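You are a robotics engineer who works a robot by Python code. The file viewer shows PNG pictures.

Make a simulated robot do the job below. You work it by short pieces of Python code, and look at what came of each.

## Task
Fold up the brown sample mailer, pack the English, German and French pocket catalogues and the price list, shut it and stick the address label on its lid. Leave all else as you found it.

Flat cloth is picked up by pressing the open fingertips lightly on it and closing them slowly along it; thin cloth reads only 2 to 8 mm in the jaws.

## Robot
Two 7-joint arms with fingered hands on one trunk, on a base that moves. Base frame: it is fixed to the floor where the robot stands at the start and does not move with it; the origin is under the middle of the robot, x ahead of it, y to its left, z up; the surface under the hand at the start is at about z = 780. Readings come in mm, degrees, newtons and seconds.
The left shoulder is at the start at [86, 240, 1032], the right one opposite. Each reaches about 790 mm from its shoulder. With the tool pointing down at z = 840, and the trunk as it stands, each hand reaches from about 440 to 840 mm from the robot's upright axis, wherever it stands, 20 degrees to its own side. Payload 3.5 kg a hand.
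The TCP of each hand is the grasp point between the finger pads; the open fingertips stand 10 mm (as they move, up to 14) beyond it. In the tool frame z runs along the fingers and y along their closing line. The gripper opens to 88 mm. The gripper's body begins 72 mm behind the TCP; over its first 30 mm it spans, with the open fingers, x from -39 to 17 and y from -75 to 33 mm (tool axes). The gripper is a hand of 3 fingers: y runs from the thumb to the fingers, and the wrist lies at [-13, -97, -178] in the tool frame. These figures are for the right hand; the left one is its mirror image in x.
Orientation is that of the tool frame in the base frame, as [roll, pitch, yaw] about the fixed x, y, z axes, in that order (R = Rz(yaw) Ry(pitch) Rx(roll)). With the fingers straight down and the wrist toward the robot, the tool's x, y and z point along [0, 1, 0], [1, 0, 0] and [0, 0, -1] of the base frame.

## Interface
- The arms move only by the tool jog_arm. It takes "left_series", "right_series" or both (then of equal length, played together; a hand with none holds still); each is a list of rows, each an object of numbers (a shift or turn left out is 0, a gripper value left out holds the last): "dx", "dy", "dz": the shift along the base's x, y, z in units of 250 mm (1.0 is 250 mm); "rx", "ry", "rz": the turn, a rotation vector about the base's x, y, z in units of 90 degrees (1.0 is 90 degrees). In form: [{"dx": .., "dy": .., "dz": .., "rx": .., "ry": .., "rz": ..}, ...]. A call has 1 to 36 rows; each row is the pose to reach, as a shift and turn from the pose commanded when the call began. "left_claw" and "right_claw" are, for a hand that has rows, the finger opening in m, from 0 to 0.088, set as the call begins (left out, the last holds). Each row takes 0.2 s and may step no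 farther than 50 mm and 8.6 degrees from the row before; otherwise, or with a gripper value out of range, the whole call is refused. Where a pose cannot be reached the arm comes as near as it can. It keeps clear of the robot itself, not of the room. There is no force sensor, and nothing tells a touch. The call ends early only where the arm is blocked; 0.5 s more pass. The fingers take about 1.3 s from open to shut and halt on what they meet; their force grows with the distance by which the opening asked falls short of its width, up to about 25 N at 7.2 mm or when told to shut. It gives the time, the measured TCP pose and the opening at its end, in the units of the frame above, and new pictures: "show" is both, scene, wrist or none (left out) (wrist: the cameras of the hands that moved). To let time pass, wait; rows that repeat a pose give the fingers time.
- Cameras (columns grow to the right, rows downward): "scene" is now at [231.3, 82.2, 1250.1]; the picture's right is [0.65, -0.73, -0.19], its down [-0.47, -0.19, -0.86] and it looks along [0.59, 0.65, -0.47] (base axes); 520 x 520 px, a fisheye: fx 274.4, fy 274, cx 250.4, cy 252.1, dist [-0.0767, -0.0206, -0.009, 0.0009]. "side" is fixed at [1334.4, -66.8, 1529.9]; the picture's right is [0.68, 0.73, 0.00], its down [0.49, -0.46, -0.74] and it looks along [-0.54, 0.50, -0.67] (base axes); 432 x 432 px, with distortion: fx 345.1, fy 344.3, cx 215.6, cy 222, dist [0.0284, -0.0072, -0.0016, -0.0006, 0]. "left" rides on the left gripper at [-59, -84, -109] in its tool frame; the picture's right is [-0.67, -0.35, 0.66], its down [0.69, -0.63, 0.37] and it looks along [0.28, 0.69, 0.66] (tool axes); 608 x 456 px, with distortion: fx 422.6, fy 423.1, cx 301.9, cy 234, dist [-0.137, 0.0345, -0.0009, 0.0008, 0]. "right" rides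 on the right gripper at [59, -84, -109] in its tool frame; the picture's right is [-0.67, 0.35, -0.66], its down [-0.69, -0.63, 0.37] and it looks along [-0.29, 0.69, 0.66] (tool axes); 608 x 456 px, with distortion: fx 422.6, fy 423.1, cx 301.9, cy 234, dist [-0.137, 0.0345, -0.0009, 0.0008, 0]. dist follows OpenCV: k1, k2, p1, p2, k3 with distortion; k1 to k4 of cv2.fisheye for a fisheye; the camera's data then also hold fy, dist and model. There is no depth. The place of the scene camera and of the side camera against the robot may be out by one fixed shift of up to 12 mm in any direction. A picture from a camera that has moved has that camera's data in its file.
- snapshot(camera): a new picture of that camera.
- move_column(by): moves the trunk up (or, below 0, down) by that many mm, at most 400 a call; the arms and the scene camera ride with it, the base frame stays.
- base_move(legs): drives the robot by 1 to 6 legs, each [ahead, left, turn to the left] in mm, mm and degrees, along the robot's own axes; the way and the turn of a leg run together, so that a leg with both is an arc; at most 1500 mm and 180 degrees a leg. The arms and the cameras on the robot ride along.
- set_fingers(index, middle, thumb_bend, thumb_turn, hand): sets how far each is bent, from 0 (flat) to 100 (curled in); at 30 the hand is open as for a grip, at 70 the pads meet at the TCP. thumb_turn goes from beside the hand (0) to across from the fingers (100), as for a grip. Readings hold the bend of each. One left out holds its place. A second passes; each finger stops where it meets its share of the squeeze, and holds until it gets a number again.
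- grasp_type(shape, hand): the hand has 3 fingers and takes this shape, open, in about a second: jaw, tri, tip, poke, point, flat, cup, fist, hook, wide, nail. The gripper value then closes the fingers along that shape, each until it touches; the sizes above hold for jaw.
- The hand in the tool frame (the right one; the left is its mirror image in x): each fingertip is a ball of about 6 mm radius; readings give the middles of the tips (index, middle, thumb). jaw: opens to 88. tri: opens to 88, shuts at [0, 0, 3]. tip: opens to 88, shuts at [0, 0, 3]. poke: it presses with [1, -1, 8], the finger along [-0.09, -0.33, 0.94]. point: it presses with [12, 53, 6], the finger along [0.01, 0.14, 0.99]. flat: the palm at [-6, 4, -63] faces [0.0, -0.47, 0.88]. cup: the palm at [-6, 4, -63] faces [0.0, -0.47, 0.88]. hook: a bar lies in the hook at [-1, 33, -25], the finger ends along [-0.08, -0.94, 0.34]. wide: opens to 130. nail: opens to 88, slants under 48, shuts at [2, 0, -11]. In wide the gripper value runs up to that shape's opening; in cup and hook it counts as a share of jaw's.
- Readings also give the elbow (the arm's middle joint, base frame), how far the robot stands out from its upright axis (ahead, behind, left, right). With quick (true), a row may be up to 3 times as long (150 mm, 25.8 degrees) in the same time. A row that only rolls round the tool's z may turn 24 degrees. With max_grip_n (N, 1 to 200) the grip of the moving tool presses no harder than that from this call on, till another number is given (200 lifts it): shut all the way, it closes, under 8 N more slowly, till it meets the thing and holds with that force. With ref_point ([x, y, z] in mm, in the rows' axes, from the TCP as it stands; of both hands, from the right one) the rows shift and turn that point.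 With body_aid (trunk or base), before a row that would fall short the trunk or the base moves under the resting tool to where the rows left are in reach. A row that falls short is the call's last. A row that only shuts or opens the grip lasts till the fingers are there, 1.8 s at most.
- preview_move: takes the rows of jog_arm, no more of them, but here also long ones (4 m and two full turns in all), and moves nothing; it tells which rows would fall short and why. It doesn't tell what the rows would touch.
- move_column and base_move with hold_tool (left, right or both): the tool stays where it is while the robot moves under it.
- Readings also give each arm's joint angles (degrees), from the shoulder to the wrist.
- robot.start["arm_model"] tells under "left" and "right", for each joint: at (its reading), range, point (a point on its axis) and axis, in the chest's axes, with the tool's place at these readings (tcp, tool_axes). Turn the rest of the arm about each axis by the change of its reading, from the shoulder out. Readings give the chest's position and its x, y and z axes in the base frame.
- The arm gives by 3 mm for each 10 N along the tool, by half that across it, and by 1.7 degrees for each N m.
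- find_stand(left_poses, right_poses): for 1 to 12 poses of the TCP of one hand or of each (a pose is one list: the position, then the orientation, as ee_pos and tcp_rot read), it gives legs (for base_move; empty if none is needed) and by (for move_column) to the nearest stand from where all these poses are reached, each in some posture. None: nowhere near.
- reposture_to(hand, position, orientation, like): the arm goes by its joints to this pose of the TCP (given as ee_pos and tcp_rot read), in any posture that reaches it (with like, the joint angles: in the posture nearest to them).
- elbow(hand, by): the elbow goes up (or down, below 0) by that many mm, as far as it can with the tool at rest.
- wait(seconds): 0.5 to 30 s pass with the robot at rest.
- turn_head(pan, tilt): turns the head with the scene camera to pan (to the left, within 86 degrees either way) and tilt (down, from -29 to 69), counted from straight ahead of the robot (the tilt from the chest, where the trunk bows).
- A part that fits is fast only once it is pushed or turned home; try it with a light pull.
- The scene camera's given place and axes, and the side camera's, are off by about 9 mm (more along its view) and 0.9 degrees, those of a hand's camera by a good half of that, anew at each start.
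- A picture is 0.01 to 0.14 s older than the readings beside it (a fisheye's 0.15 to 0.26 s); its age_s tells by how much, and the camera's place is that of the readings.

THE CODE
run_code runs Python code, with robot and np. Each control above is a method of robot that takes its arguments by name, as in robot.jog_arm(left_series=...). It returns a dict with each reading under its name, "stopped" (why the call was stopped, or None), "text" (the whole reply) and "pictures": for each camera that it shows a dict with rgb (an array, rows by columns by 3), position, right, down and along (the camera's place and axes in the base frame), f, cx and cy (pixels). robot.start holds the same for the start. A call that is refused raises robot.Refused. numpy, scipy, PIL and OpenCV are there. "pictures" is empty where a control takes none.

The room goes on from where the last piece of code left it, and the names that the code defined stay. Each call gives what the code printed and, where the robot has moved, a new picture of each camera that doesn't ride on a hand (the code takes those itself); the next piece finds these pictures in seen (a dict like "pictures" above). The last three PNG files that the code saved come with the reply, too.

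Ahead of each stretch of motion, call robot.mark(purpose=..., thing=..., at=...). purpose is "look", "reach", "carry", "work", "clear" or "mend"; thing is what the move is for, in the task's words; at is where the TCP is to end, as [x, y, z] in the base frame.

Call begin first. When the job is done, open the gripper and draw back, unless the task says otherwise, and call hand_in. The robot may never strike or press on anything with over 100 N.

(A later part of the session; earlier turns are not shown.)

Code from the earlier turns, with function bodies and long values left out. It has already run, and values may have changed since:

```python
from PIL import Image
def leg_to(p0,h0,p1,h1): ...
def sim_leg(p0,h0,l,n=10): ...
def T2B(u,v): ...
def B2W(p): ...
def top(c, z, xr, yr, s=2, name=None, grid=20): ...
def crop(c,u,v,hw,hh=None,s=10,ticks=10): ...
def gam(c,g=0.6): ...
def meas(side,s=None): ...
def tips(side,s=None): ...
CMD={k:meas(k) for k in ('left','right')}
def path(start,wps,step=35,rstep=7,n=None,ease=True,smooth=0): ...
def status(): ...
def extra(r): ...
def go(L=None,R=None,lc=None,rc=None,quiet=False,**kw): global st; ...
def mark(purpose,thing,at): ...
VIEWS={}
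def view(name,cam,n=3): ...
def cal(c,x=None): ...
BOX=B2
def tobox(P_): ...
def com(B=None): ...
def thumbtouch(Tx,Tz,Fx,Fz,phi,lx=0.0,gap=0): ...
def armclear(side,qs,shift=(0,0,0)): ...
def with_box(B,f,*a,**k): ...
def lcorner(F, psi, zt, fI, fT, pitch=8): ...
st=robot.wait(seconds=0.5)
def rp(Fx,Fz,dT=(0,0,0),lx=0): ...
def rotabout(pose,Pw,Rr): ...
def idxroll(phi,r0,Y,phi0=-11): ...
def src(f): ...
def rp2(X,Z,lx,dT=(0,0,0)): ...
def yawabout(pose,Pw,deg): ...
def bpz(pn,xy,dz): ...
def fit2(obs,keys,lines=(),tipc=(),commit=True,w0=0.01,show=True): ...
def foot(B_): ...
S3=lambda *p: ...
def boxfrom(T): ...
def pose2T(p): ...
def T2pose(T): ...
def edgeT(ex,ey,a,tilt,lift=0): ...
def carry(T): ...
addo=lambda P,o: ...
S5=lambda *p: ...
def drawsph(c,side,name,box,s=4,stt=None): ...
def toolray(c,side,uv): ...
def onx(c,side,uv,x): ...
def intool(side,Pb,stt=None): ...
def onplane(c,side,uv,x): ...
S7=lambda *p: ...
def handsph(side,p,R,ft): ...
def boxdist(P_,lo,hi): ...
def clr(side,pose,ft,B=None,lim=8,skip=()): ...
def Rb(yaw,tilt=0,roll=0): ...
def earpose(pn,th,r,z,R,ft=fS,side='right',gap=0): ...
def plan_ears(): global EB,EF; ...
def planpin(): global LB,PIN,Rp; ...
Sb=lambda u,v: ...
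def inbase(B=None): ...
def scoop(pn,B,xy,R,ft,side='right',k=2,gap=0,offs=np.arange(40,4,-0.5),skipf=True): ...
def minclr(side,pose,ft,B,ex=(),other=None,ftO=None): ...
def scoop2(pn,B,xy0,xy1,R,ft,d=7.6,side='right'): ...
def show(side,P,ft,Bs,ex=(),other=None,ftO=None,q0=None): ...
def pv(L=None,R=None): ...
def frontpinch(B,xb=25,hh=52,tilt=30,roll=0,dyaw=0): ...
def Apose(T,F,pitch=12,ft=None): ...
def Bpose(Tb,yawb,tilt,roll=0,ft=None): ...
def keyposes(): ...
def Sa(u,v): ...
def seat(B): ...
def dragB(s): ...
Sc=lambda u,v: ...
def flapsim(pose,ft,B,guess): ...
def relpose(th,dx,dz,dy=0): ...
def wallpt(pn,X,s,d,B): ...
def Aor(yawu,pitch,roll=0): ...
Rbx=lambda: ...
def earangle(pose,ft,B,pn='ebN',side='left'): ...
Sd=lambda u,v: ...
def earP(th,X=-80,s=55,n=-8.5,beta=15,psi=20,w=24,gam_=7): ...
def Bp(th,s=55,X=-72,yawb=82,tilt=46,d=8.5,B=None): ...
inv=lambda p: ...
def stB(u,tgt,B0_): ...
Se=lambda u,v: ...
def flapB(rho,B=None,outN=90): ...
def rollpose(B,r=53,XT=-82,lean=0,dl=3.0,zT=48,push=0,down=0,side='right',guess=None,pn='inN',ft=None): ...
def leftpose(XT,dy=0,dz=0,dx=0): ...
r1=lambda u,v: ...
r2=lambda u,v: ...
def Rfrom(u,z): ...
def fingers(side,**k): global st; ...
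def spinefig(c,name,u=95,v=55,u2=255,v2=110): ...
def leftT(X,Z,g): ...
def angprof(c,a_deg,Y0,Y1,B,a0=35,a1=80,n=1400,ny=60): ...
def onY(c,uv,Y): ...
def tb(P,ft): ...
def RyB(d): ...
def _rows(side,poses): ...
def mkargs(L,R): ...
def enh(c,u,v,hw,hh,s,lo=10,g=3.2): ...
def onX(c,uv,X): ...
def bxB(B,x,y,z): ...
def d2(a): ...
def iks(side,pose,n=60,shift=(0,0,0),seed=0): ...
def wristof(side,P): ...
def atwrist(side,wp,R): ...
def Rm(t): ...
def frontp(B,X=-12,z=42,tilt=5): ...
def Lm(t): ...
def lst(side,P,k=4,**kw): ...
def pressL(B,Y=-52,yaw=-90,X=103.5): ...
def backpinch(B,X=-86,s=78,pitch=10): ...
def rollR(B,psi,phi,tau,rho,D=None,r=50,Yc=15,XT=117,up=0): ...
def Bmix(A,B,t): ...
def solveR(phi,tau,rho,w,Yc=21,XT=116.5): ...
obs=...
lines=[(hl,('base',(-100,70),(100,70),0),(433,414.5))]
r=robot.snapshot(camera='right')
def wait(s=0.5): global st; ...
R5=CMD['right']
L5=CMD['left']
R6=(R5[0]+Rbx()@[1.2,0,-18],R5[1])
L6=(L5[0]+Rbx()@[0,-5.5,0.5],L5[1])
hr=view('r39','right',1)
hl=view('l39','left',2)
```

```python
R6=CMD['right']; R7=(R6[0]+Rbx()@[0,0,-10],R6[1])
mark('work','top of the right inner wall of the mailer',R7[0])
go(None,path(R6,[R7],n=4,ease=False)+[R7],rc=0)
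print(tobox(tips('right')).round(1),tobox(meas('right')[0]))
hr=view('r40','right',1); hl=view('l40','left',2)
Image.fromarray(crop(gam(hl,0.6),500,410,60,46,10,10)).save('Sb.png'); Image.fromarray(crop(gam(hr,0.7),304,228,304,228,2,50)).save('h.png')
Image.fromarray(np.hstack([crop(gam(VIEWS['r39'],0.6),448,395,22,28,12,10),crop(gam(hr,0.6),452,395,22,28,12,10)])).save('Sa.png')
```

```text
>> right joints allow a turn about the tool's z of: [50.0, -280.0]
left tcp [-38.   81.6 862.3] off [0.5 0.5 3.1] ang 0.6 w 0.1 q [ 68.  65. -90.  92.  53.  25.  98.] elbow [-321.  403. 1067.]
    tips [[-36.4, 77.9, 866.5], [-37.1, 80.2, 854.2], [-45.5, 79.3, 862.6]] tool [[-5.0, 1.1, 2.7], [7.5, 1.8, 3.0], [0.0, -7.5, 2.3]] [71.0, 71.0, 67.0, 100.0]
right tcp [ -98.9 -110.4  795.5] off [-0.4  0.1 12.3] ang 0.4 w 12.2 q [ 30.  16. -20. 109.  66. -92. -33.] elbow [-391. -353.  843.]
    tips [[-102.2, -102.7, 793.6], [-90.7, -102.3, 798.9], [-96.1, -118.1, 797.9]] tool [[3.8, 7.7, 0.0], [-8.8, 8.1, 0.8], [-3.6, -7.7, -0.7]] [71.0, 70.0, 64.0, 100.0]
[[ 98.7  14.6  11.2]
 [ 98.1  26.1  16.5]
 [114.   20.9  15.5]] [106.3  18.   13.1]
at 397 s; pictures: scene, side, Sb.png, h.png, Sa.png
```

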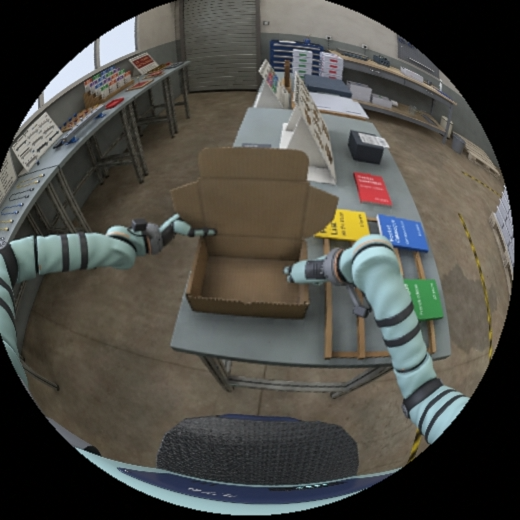

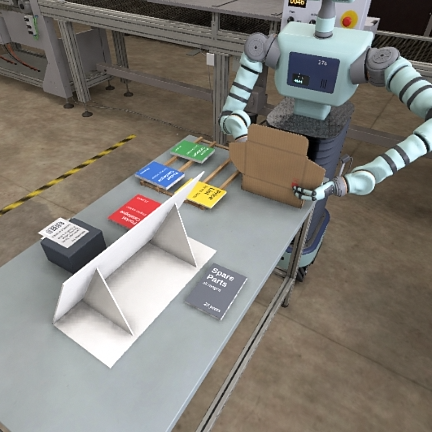

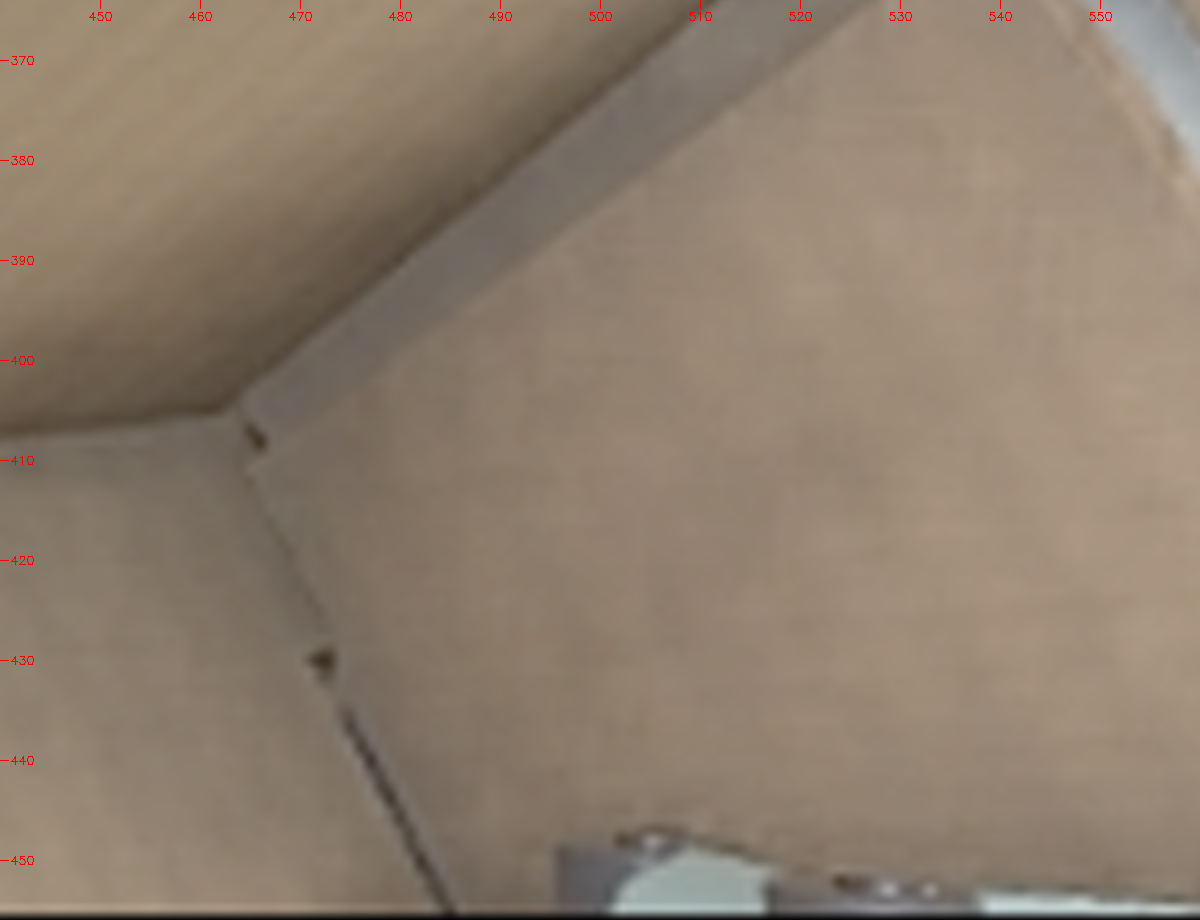

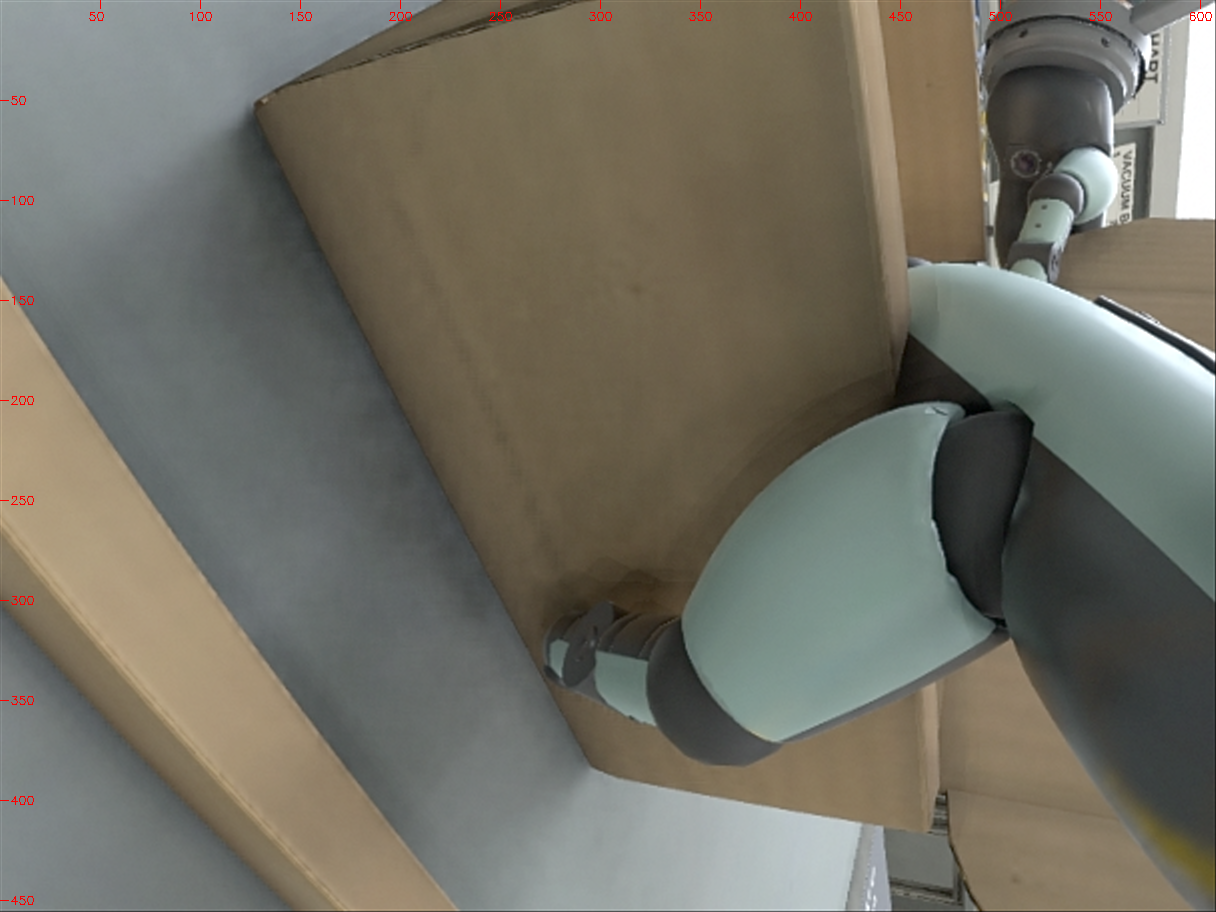

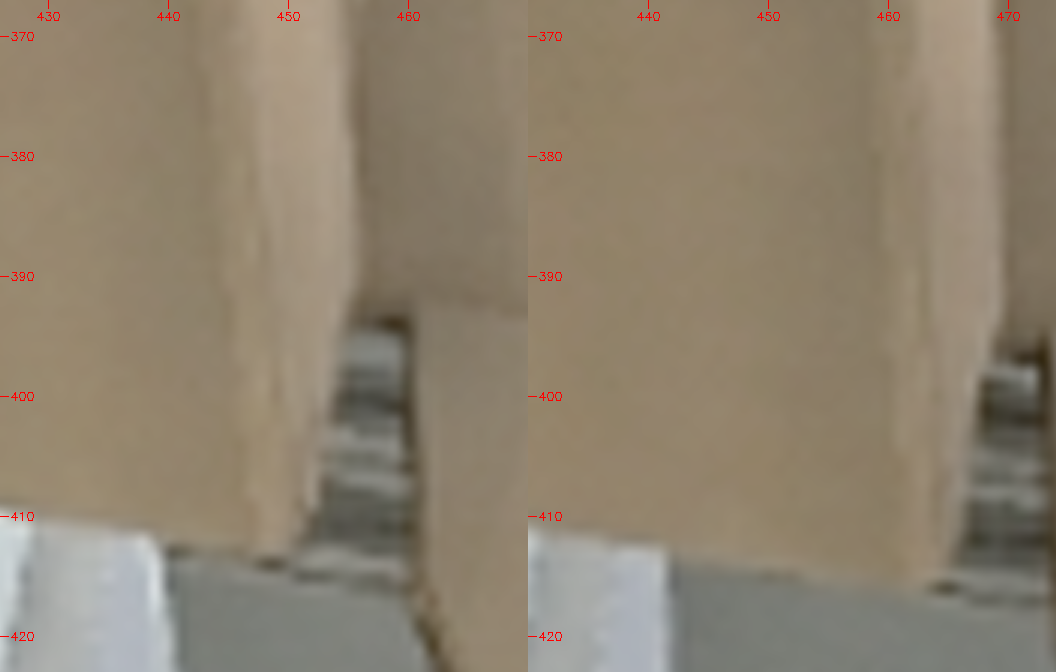

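```python
def bandw(c,vs,u0,u1):
    im=np.asarray(c['rgb']).astype(float)
    return im
Image.fromarray(np.vstack([crop(gam(VIEWS['r37'],0.6),330,30,30,12,16,10),crop(gam(VIEWS['r39'],0.6),400,20,30,12,16,10),crop(gam(hr,0.6),430,20,30,12,16,10)])).save('Sa.png')
Image.fromarray(crop(gam(hr,0.5),455,175,40,50,10,10)).save('h.png')
for n in ('r37','r39','r40'): print(n,tobox(B2W(cal(VIEWS[n])['position'])))
for uv in [(466.5,408.5),(467.7,401.5),(469.5,393.5)]: print(onY(hr,uv,68).round(2))
for uv in [(452.3,407),(453.5,399),(455.8,390)]: print(onY(VIEWS['r39'],uv,68).round(2))
```

```text
r37 [192.5 -81.8 102.6]
r39 [192.3 -82.9  90.7]
r40 [191.  -83.1  84.6]
[107.  68.  72.]
[104.  68.  72.]
[100.5  68.   72.3]
[108.7  68.   72.3]
[105.2  68.   72.2]
[101.2  68.   72.5]
at 397 s; pictures: Sa.png, h.png
```

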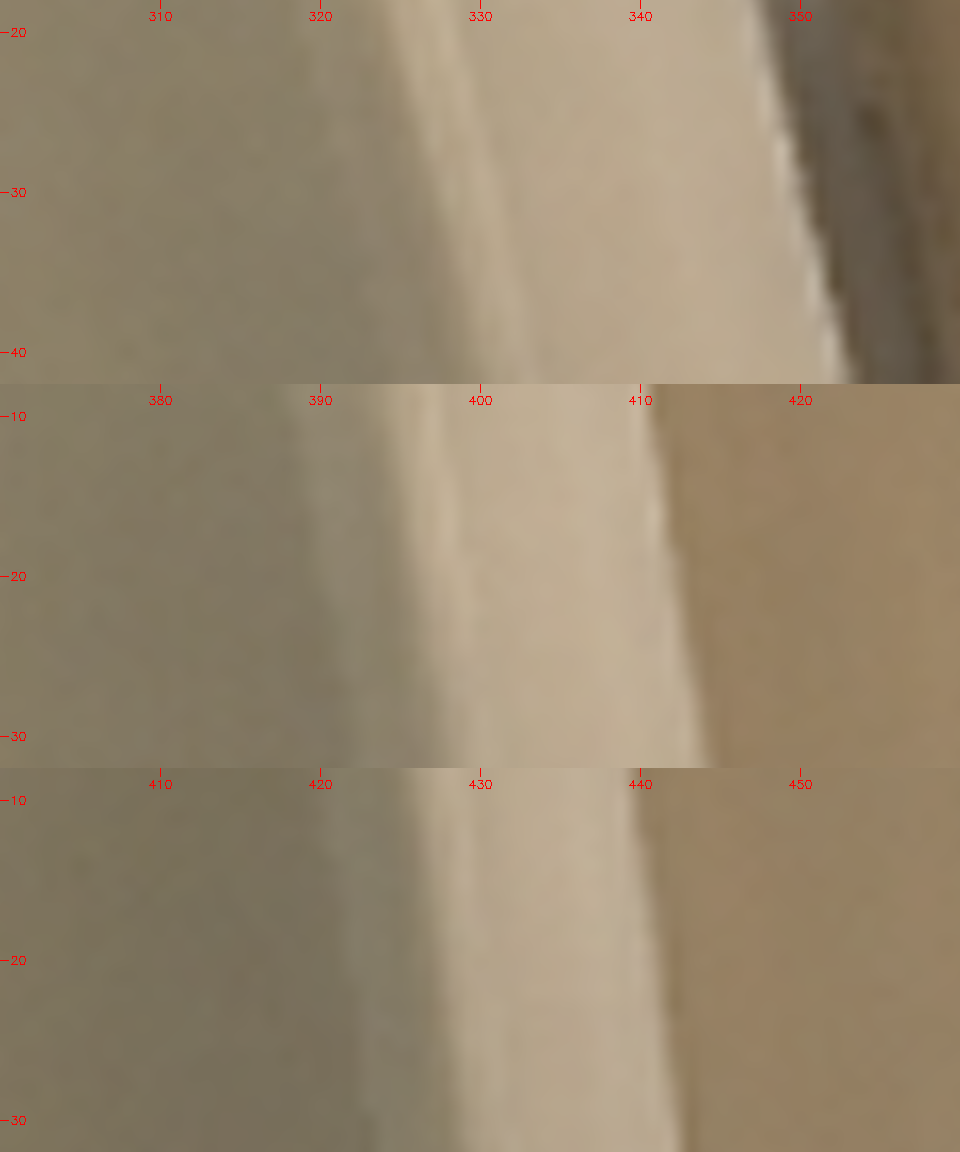

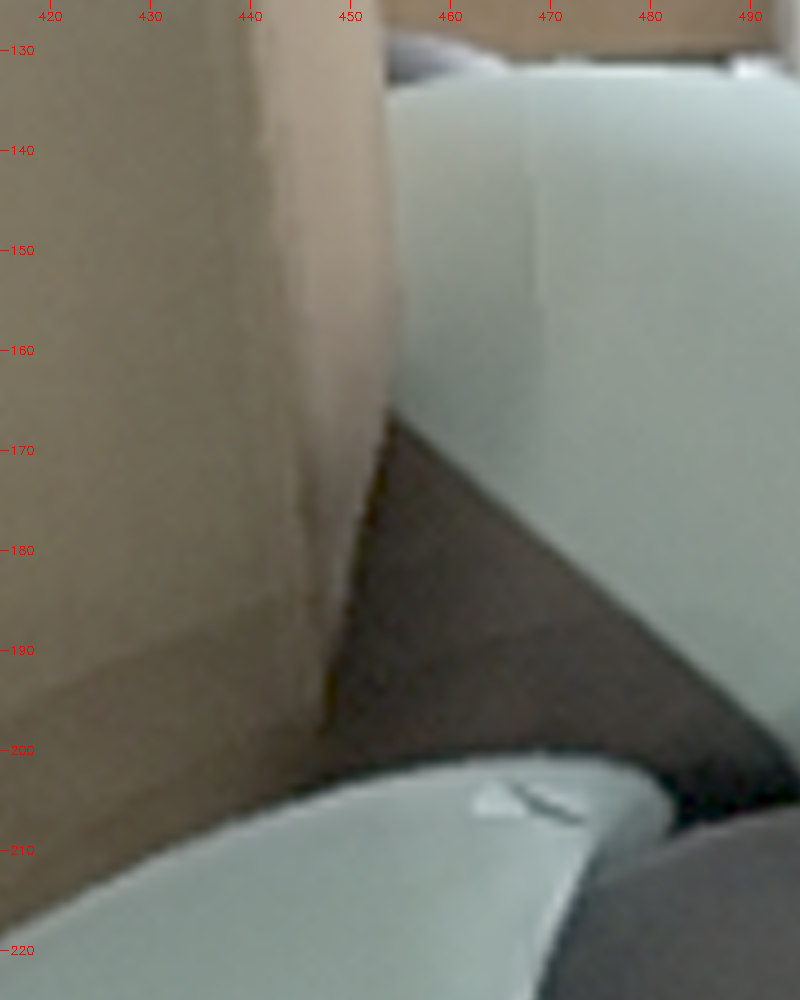

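```python
R7=CMD['right']; R8=(R7[0]+Rbx()@[0,0,-4],R7[1])
go(None,path(R7,[R8],n=3,ease=False)+[R8]*2,rc=8)
print(tobox(tips('right')).round(1),tobox(meas('right')[0]))
hr=view('r41','right',1); hl=view('l41','left',2)
Image.fromarray(np.hstack([crop(gam(VIEWS['l40'],0.6),480,425,28,31,12,10),crop(gam(hl,0.6),480,425,28,31,12,10)])).save('Sb.png'); Image.fromarray(crop(gam(hr,0.7),304,228,304,228,2,50)).save('h.png')
Image.fromarray(np.vstack([crop(gam(VIEWS['r40'],0.6),440,20,30,12,16,10),crop(gam(hr,0.6),440,20,30,12,16,10)])).save('Sa.png')
```

```text
>> right joints allow a turn about the tool's z of: [50.0, -280.0]
left tcp [-38.4  81.7 862.4] off [0.1 0.6 3.2] ang 0.6 w 0.1 q [ 68.  65. -90.  93.  53.  25.  98.] elbow [-316.  405. 1062.]
    tips [[-36.8, 78.0, 866.6], [-37.5, 80.4, 854.3], [-45.9, 79.4, 862.7]] tool [[-5.0, 1.1, 2.7], [7.5, 1.8, 3.0], [0.0, -7.5, 2.3]] [71.0, 71.0, 67.0, 100.0]
right tcp [-100.8 -108.9  792.9] off [-2.4  1.6 13.7] ang 0.4 w 12.0 q [ 30.  16. -20. 108.  67. -92. -33.] elbow [-391. -353.  843.]
    tips [[-104.2, -101.4, 790.8], [-92.8, -101.2, 795.1], [-96.4, -118.0, 794.0]] tool [[3.9, 7.5, 0.2], [-8.2, 7.7, 1.7], [-4.4, -9.1, 1.2]] [71.0, 70.0, 65.0, 100.0]
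[[ 97.4  12.7   8.4]
 [ 97.   24.1  12.7]
 [113.9  20.6  11.6]] [104.8  16.1  10.5]
at 399 s; pictures: scene, side, Sb.png, h.png, Sa.png
```

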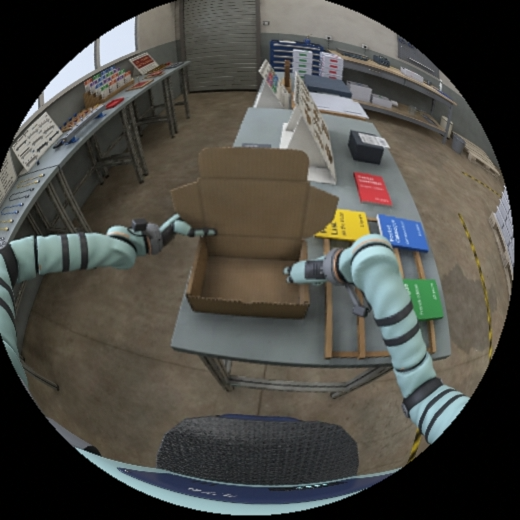

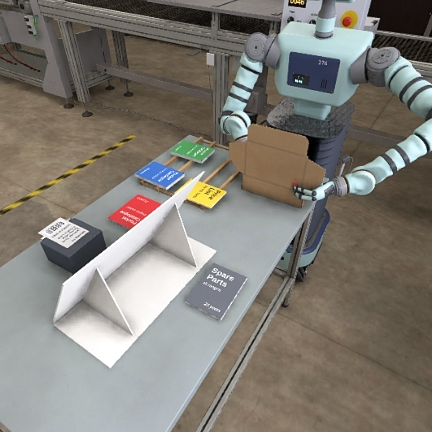

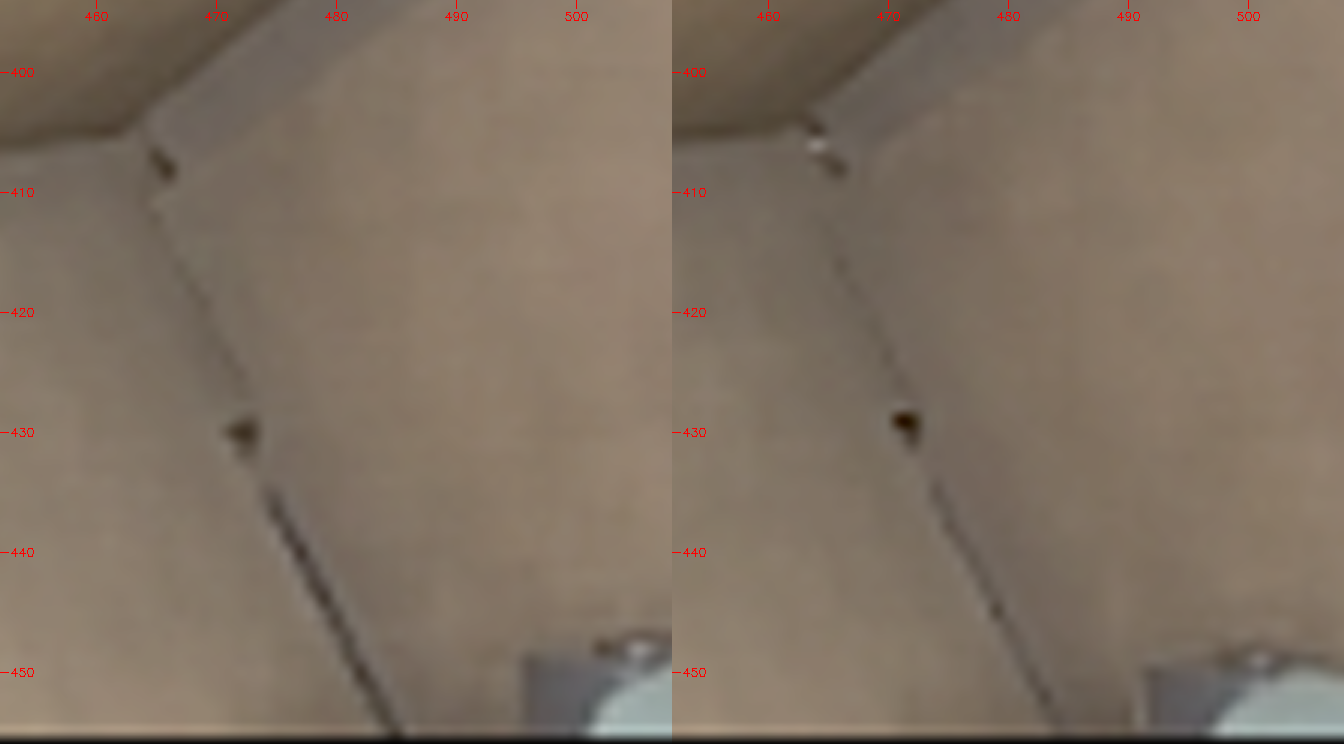

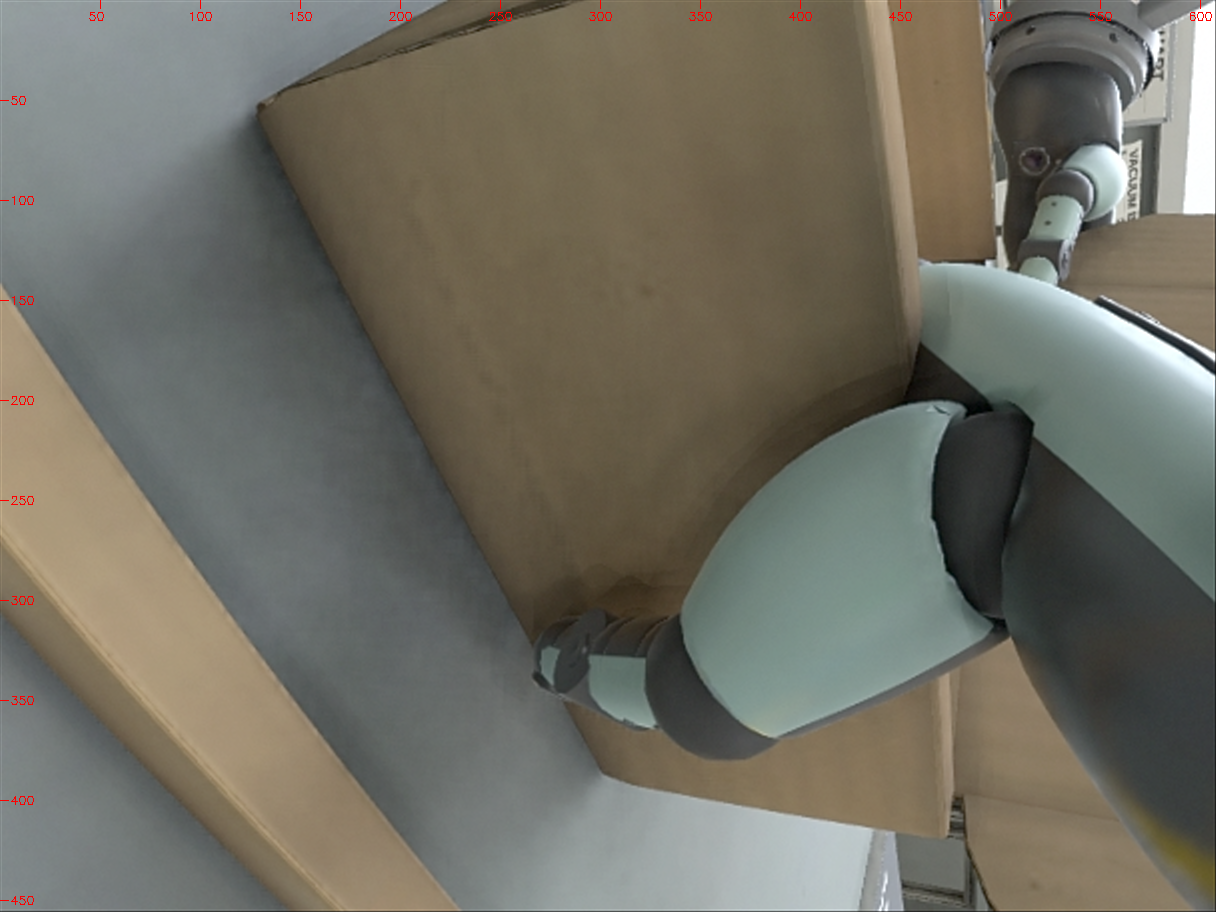

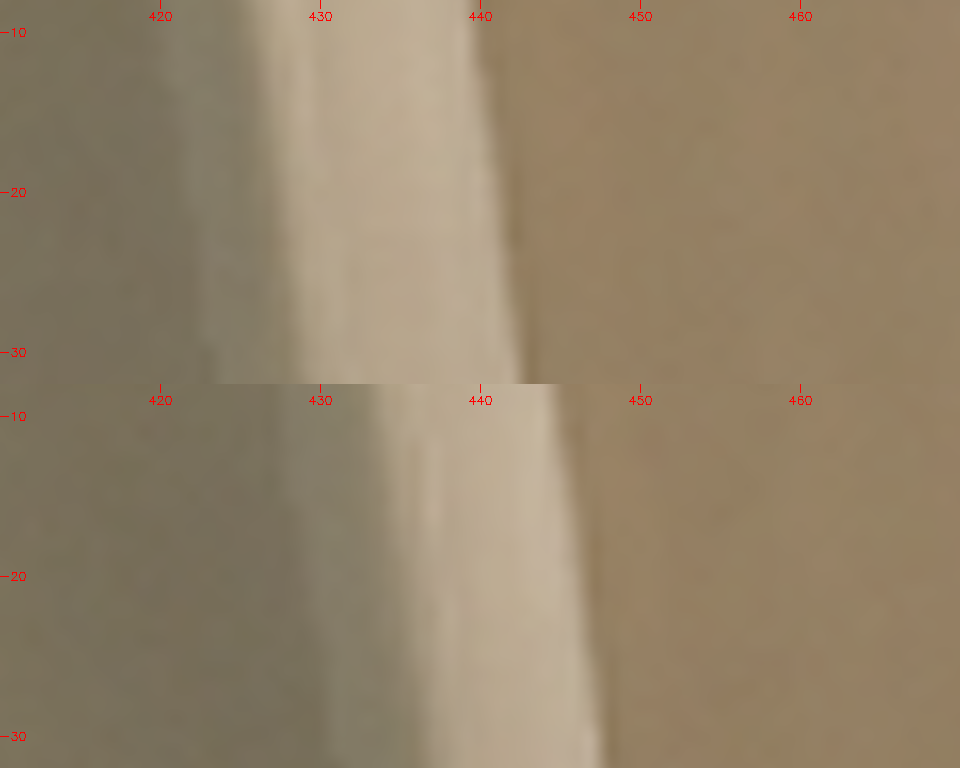

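```python
R8=CMD['right']; R9=(R8[0]+Rbx()@[0,0,-5],R8[1])
go(None,path(R8,[R9],n=3,ease=False)+[R9])
print(tobox(tips('right')).round(1),tobox(meas('right')[0]))
hr=view('r42','right',1); hl=view('l42','left',2)
Image.fromarray(np.hstack([crop(gam(VIEWS['l41'],0.6),480,425,28,31,12,10),crop(gam(hl,0.6),480,425,28,31,12,10)])).save('Sb.png')
Image.fromarray(np.vstack([crop(gam(VIEWS['r41'],0.6),440,20,30,12,16,10),crop(gam(hr,0.6),440,20,30,12,16,10)])).save('Sa.png')
print(tobox(B2W(cal(VIEWS['r41'])['position'])),tobox(B2W(cal(hr)['position'])))
```

```text
>> right joints allow a turn about the tool's z of: [50.0, -280.0]
left tcp [-40.8  81.7 862.5] off [-2.3  0.6  3.3] ang 0.5 w 0.1 q [ 69.  65. -90.  92.  53.  25.  98.] elbow [-316.  405. 1062.]
    tips [[-39.2, 78.0, 866.7], [-39.9, 80.3, 854.4], [-48.3, 79.4, 862.8]] tool [[-5.0, 1.1, 2.7], [7.5, 1.8, 3.0], [0.0, -7.5, 2.3]] [71.0, 71.0, 67.0, 100.0]
right tcp [-100.6 -109.9  792.2] off [-2.2  0.6 18. ] ang 0.7 w 12.1 q [ 30.  16. -20. 108.  67. -91. -34.] elbow [-391. -353.  843.]
    tips [[-104.0, -102.4, 790.2], [-92.5, -102.2, 794.4], [-97.1, -119.5, 794.1]] tool [[3.9, 7.5, 0.2], [-8.2, 7.7, 1.7], [-4.0, -9.6, 0.0]] [71.0, 70.0, 65.0, 100.0]
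[[ 98.4  12.9   7.8]
 [ 98.   24.3  12. ]
 [115.4  19.9  11.7]] [105.8  16.3   9.8]
[189.7 -83.6  82.1] [190.7 -83.1  82.5]
at 400 s; pictures: scene, side, Sb.png, Sa.png
```

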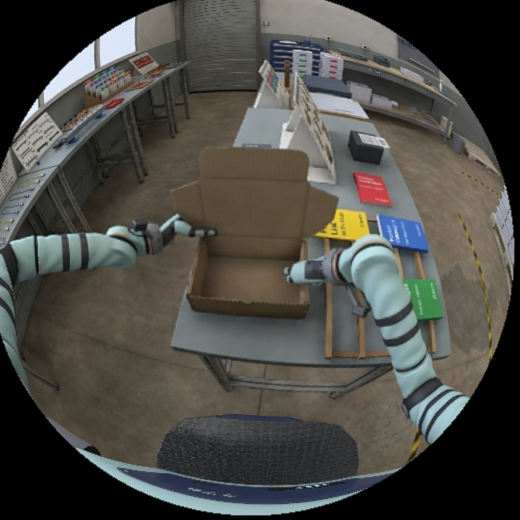

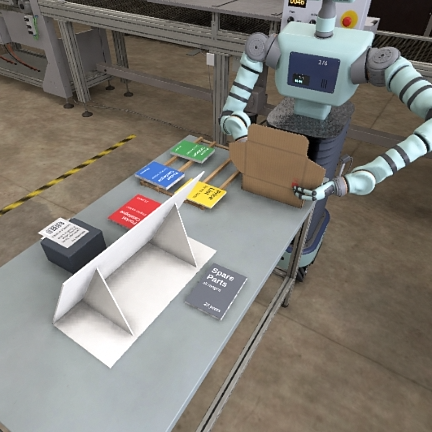

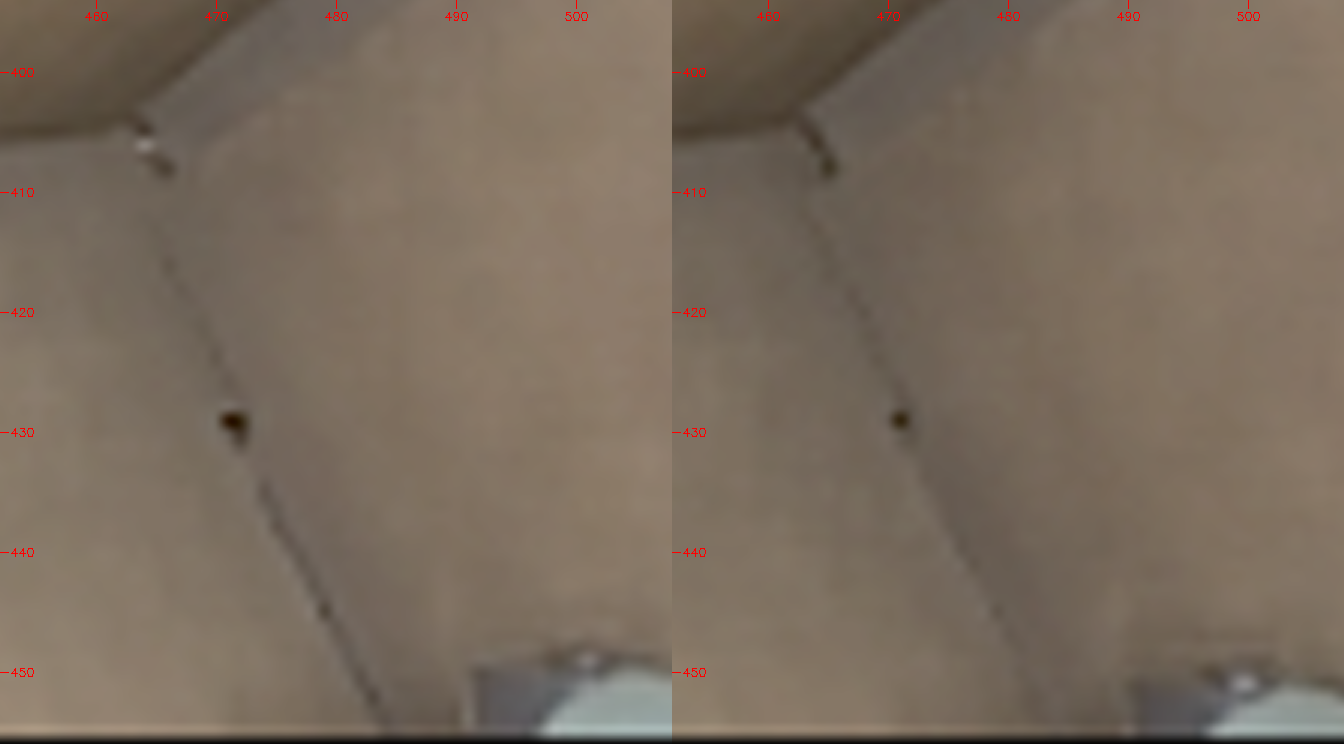

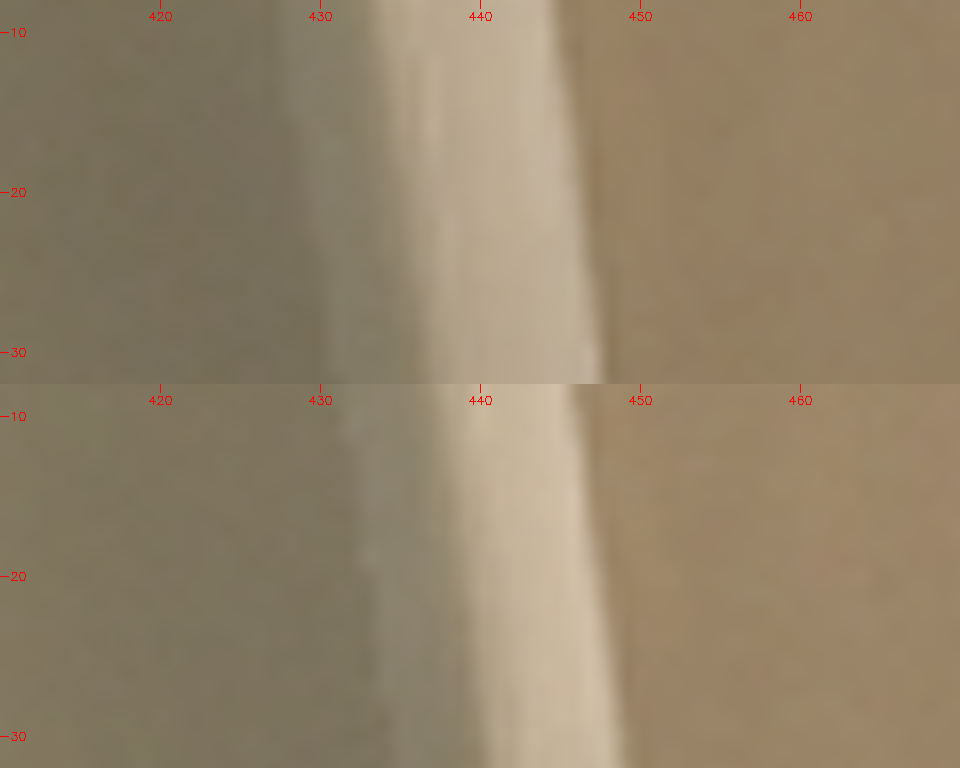

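```python
R9=CMD['right']; R10=(R9[0]+Rbx()@[0,0,36],R9[1])
mark('clear','right inner wall of the mailer',R10[0])
rows_=[(R9[0]+[0,0,z],R9[1]) for z in (3,8,14,21,30,36)]
go(None,rows_,rc=26)
print(tobox(tips('right')).round(1),tobox(meas('right')[0]))
hr=view('r43','right',1); hl=view('l43','left',2); sc=view('s43','scene',3)
Image.fromarray(np.hstack([crop(gam(VIEWS['l42'],0.6),480,425,28,31,12,10),crop(gam(hl,0.6),480,425,28,31,12,10)])).save('Sb.png')
Image.fromarray(crop(gam(hr,0.7),304,228,304,228,2,50)).save('h.png')
Image.fromarray(crop(gam(sc,0.7),260,240,100,100,5,20)).save('Sa.png')
```

```text
>> right joints allow a turn about the tool's z of: [50.0, -280.0]
left tcp [-38.6  79.3 862.8] off [-0.1 -1.7  3.6] ang 0.6 w 0.1 q [ 68.  65. -89.  93.  53.  25.  98.] elbow [-321.  402. 1064.]
    tips [[-37.0, 75.7, 867.0], [-37.7, 78.0, 854.7], [-46.1, 77.0, 863.1]] tool [[-5.0, 1.1, 2.7], [7.5, 1.8, 3.0], [0.0, -7.5, 2.3]] [71.0, 71.0, 67.0, 100.0]
right tcp [ -99.3 -109.9  810.1] off [-0.8  0.6 -0.1] ang 0.2 w 26.4 q [ 32.  18. -20. 111.  69. -95. -29.] elbow [-380. -359.  849.]
    tips [[-102.2, -90.4, 804.1], [-88.5, -90.5, 810.9], [-98.2, -130.4, 808.9]] tool [[5.2, 19.6, 3.6], [-10.1, 19.3, 4.0], [-0.2, -20.5, 1.9]] [58.0, 58.0, 57.0, 100.0]
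[[ 86.4  14.5  21.7]
 [ 86.4  28.2  28.5]
 [126.3  19.   26.5]] [105.8  17.6  27.7]
at 402 s; pictures: scene, side, Sb.png, h.png, Sa.png
```

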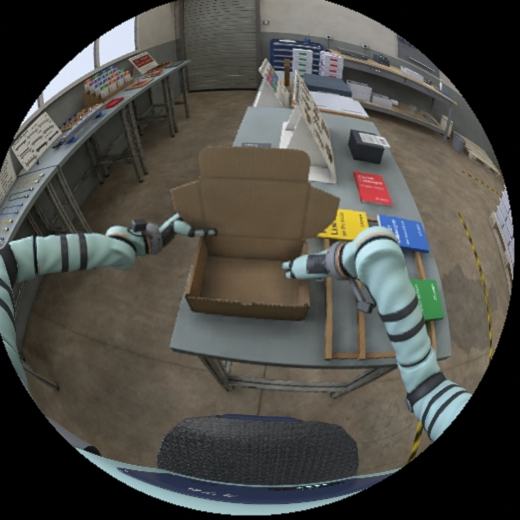

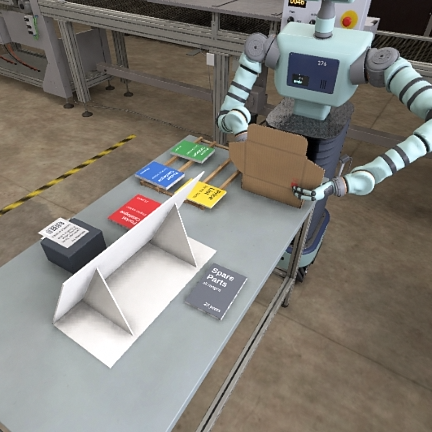

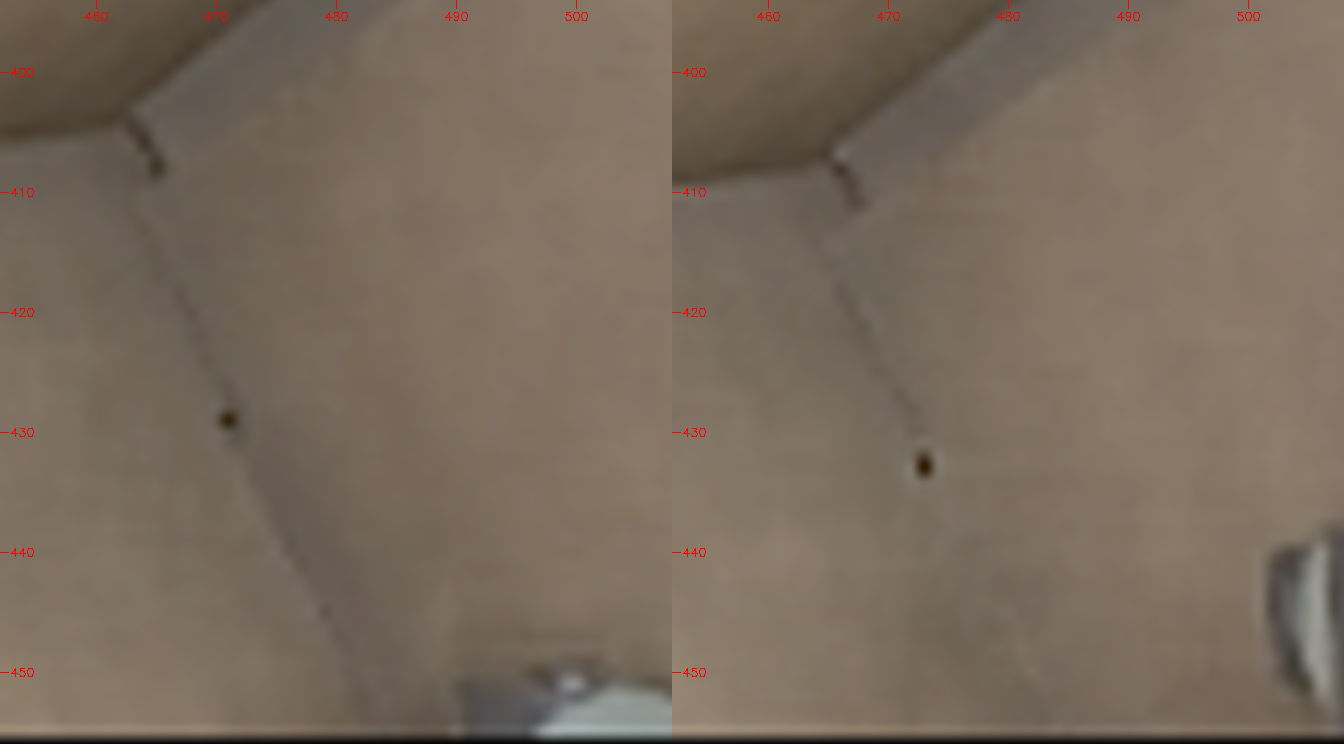

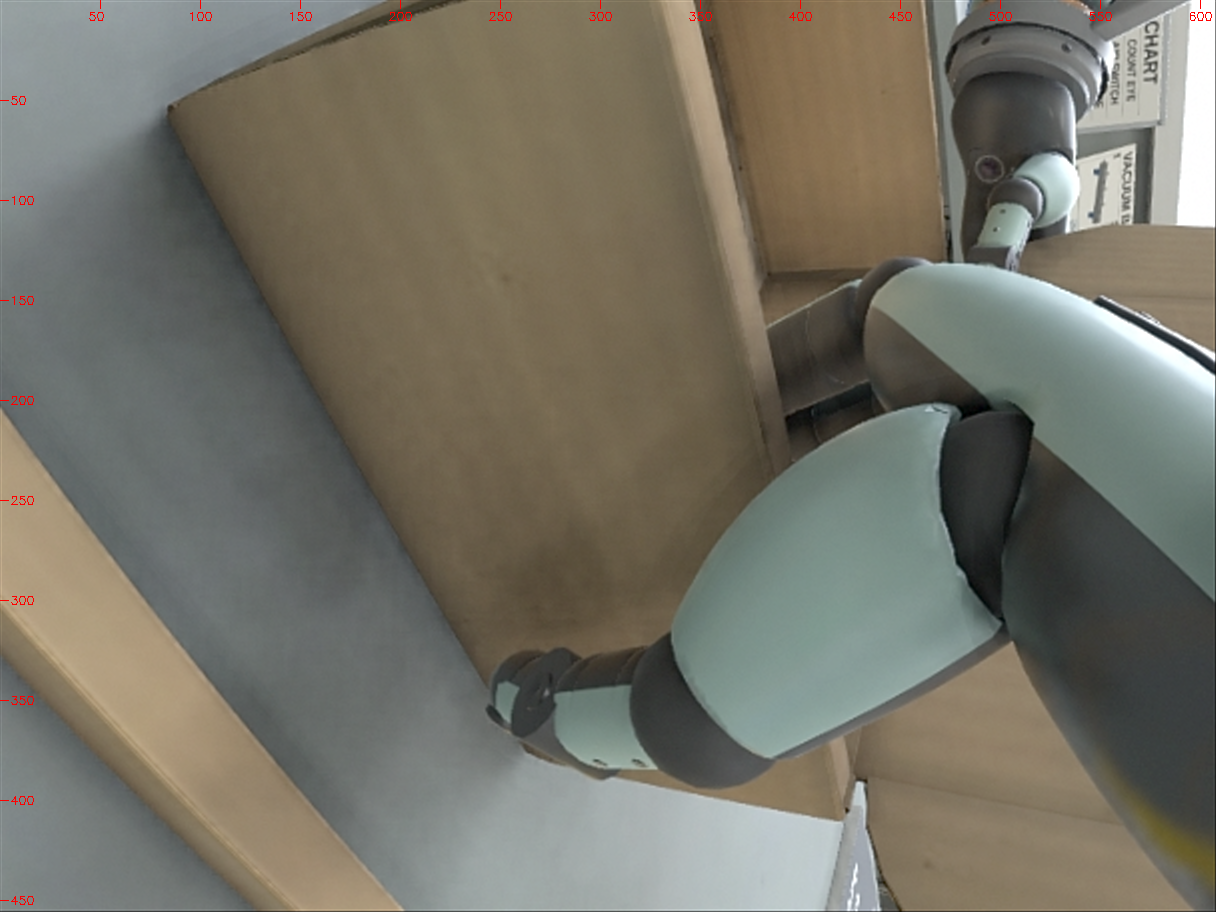

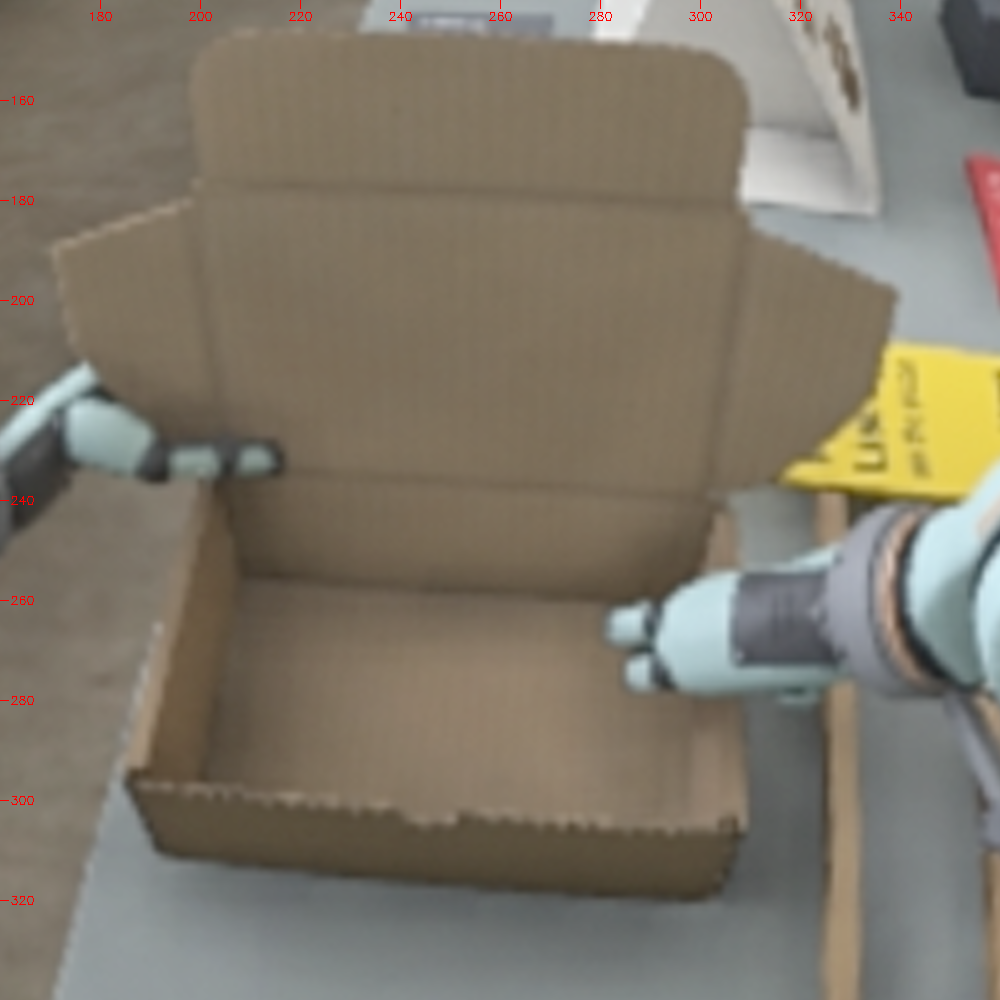

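```python
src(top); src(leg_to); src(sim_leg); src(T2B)
BOX.update(outF=90,spF=90,inF=90,efF=90,ebF=90)
sd=view('d43','side',6); sc=view('s43b','scene',6)
Image.fromarray(crop(sd,150,270,130,140,4,20)).save('Sb.png')
Image.fromarray(crop(gam(sc,0.9),340,165,90,80,6,20)).save('Sa.png')
```

```text
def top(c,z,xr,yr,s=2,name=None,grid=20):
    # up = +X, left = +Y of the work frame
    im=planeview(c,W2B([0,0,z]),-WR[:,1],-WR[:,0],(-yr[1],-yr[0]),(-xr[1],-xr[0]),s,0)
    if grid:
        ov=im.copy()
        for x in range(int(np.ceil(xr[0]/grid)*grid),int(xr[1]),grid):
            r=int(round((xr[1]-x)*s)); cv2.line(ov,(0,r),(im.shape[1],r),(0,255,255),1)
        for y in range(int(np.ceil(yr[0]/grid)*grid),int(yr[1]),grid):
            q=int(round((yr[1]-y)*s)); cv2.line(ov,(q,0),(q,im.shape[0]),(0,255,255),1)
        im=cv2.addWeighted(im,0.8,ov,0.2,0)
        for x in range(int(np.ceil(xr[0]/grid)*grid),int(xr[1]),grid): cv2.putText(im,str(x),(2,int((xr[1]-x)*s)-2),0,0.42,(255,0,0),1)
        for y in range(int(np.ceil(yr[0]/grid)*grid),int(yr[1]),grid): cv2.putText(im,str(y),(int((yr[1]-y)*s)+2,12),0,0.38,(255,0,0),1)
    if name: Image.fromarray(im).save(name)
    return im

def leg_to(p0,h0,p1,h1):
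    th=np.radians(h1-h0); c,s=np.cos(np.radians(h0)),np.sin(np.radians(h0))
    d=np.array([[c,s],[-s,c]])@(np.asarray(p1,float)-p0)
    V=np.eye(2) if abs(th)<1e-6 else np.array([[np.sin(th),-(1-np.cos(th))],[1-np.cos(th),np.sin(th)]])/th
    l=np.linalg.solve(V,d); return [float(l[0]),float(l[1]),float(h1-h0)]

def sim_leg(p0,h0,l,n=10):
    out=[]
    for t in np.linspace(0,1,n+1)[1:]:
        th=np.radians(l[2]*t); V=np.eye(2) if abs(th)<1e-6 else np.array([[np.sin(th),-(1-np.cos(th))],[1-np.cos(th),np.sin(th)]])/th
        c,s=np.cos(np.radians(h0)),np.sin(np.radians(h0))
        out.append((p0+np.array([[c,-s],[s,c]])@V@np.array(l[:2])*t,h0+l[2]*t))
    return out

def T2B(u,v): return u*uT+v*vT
at 402 s; pictures: Sb.png, Sa.png
```

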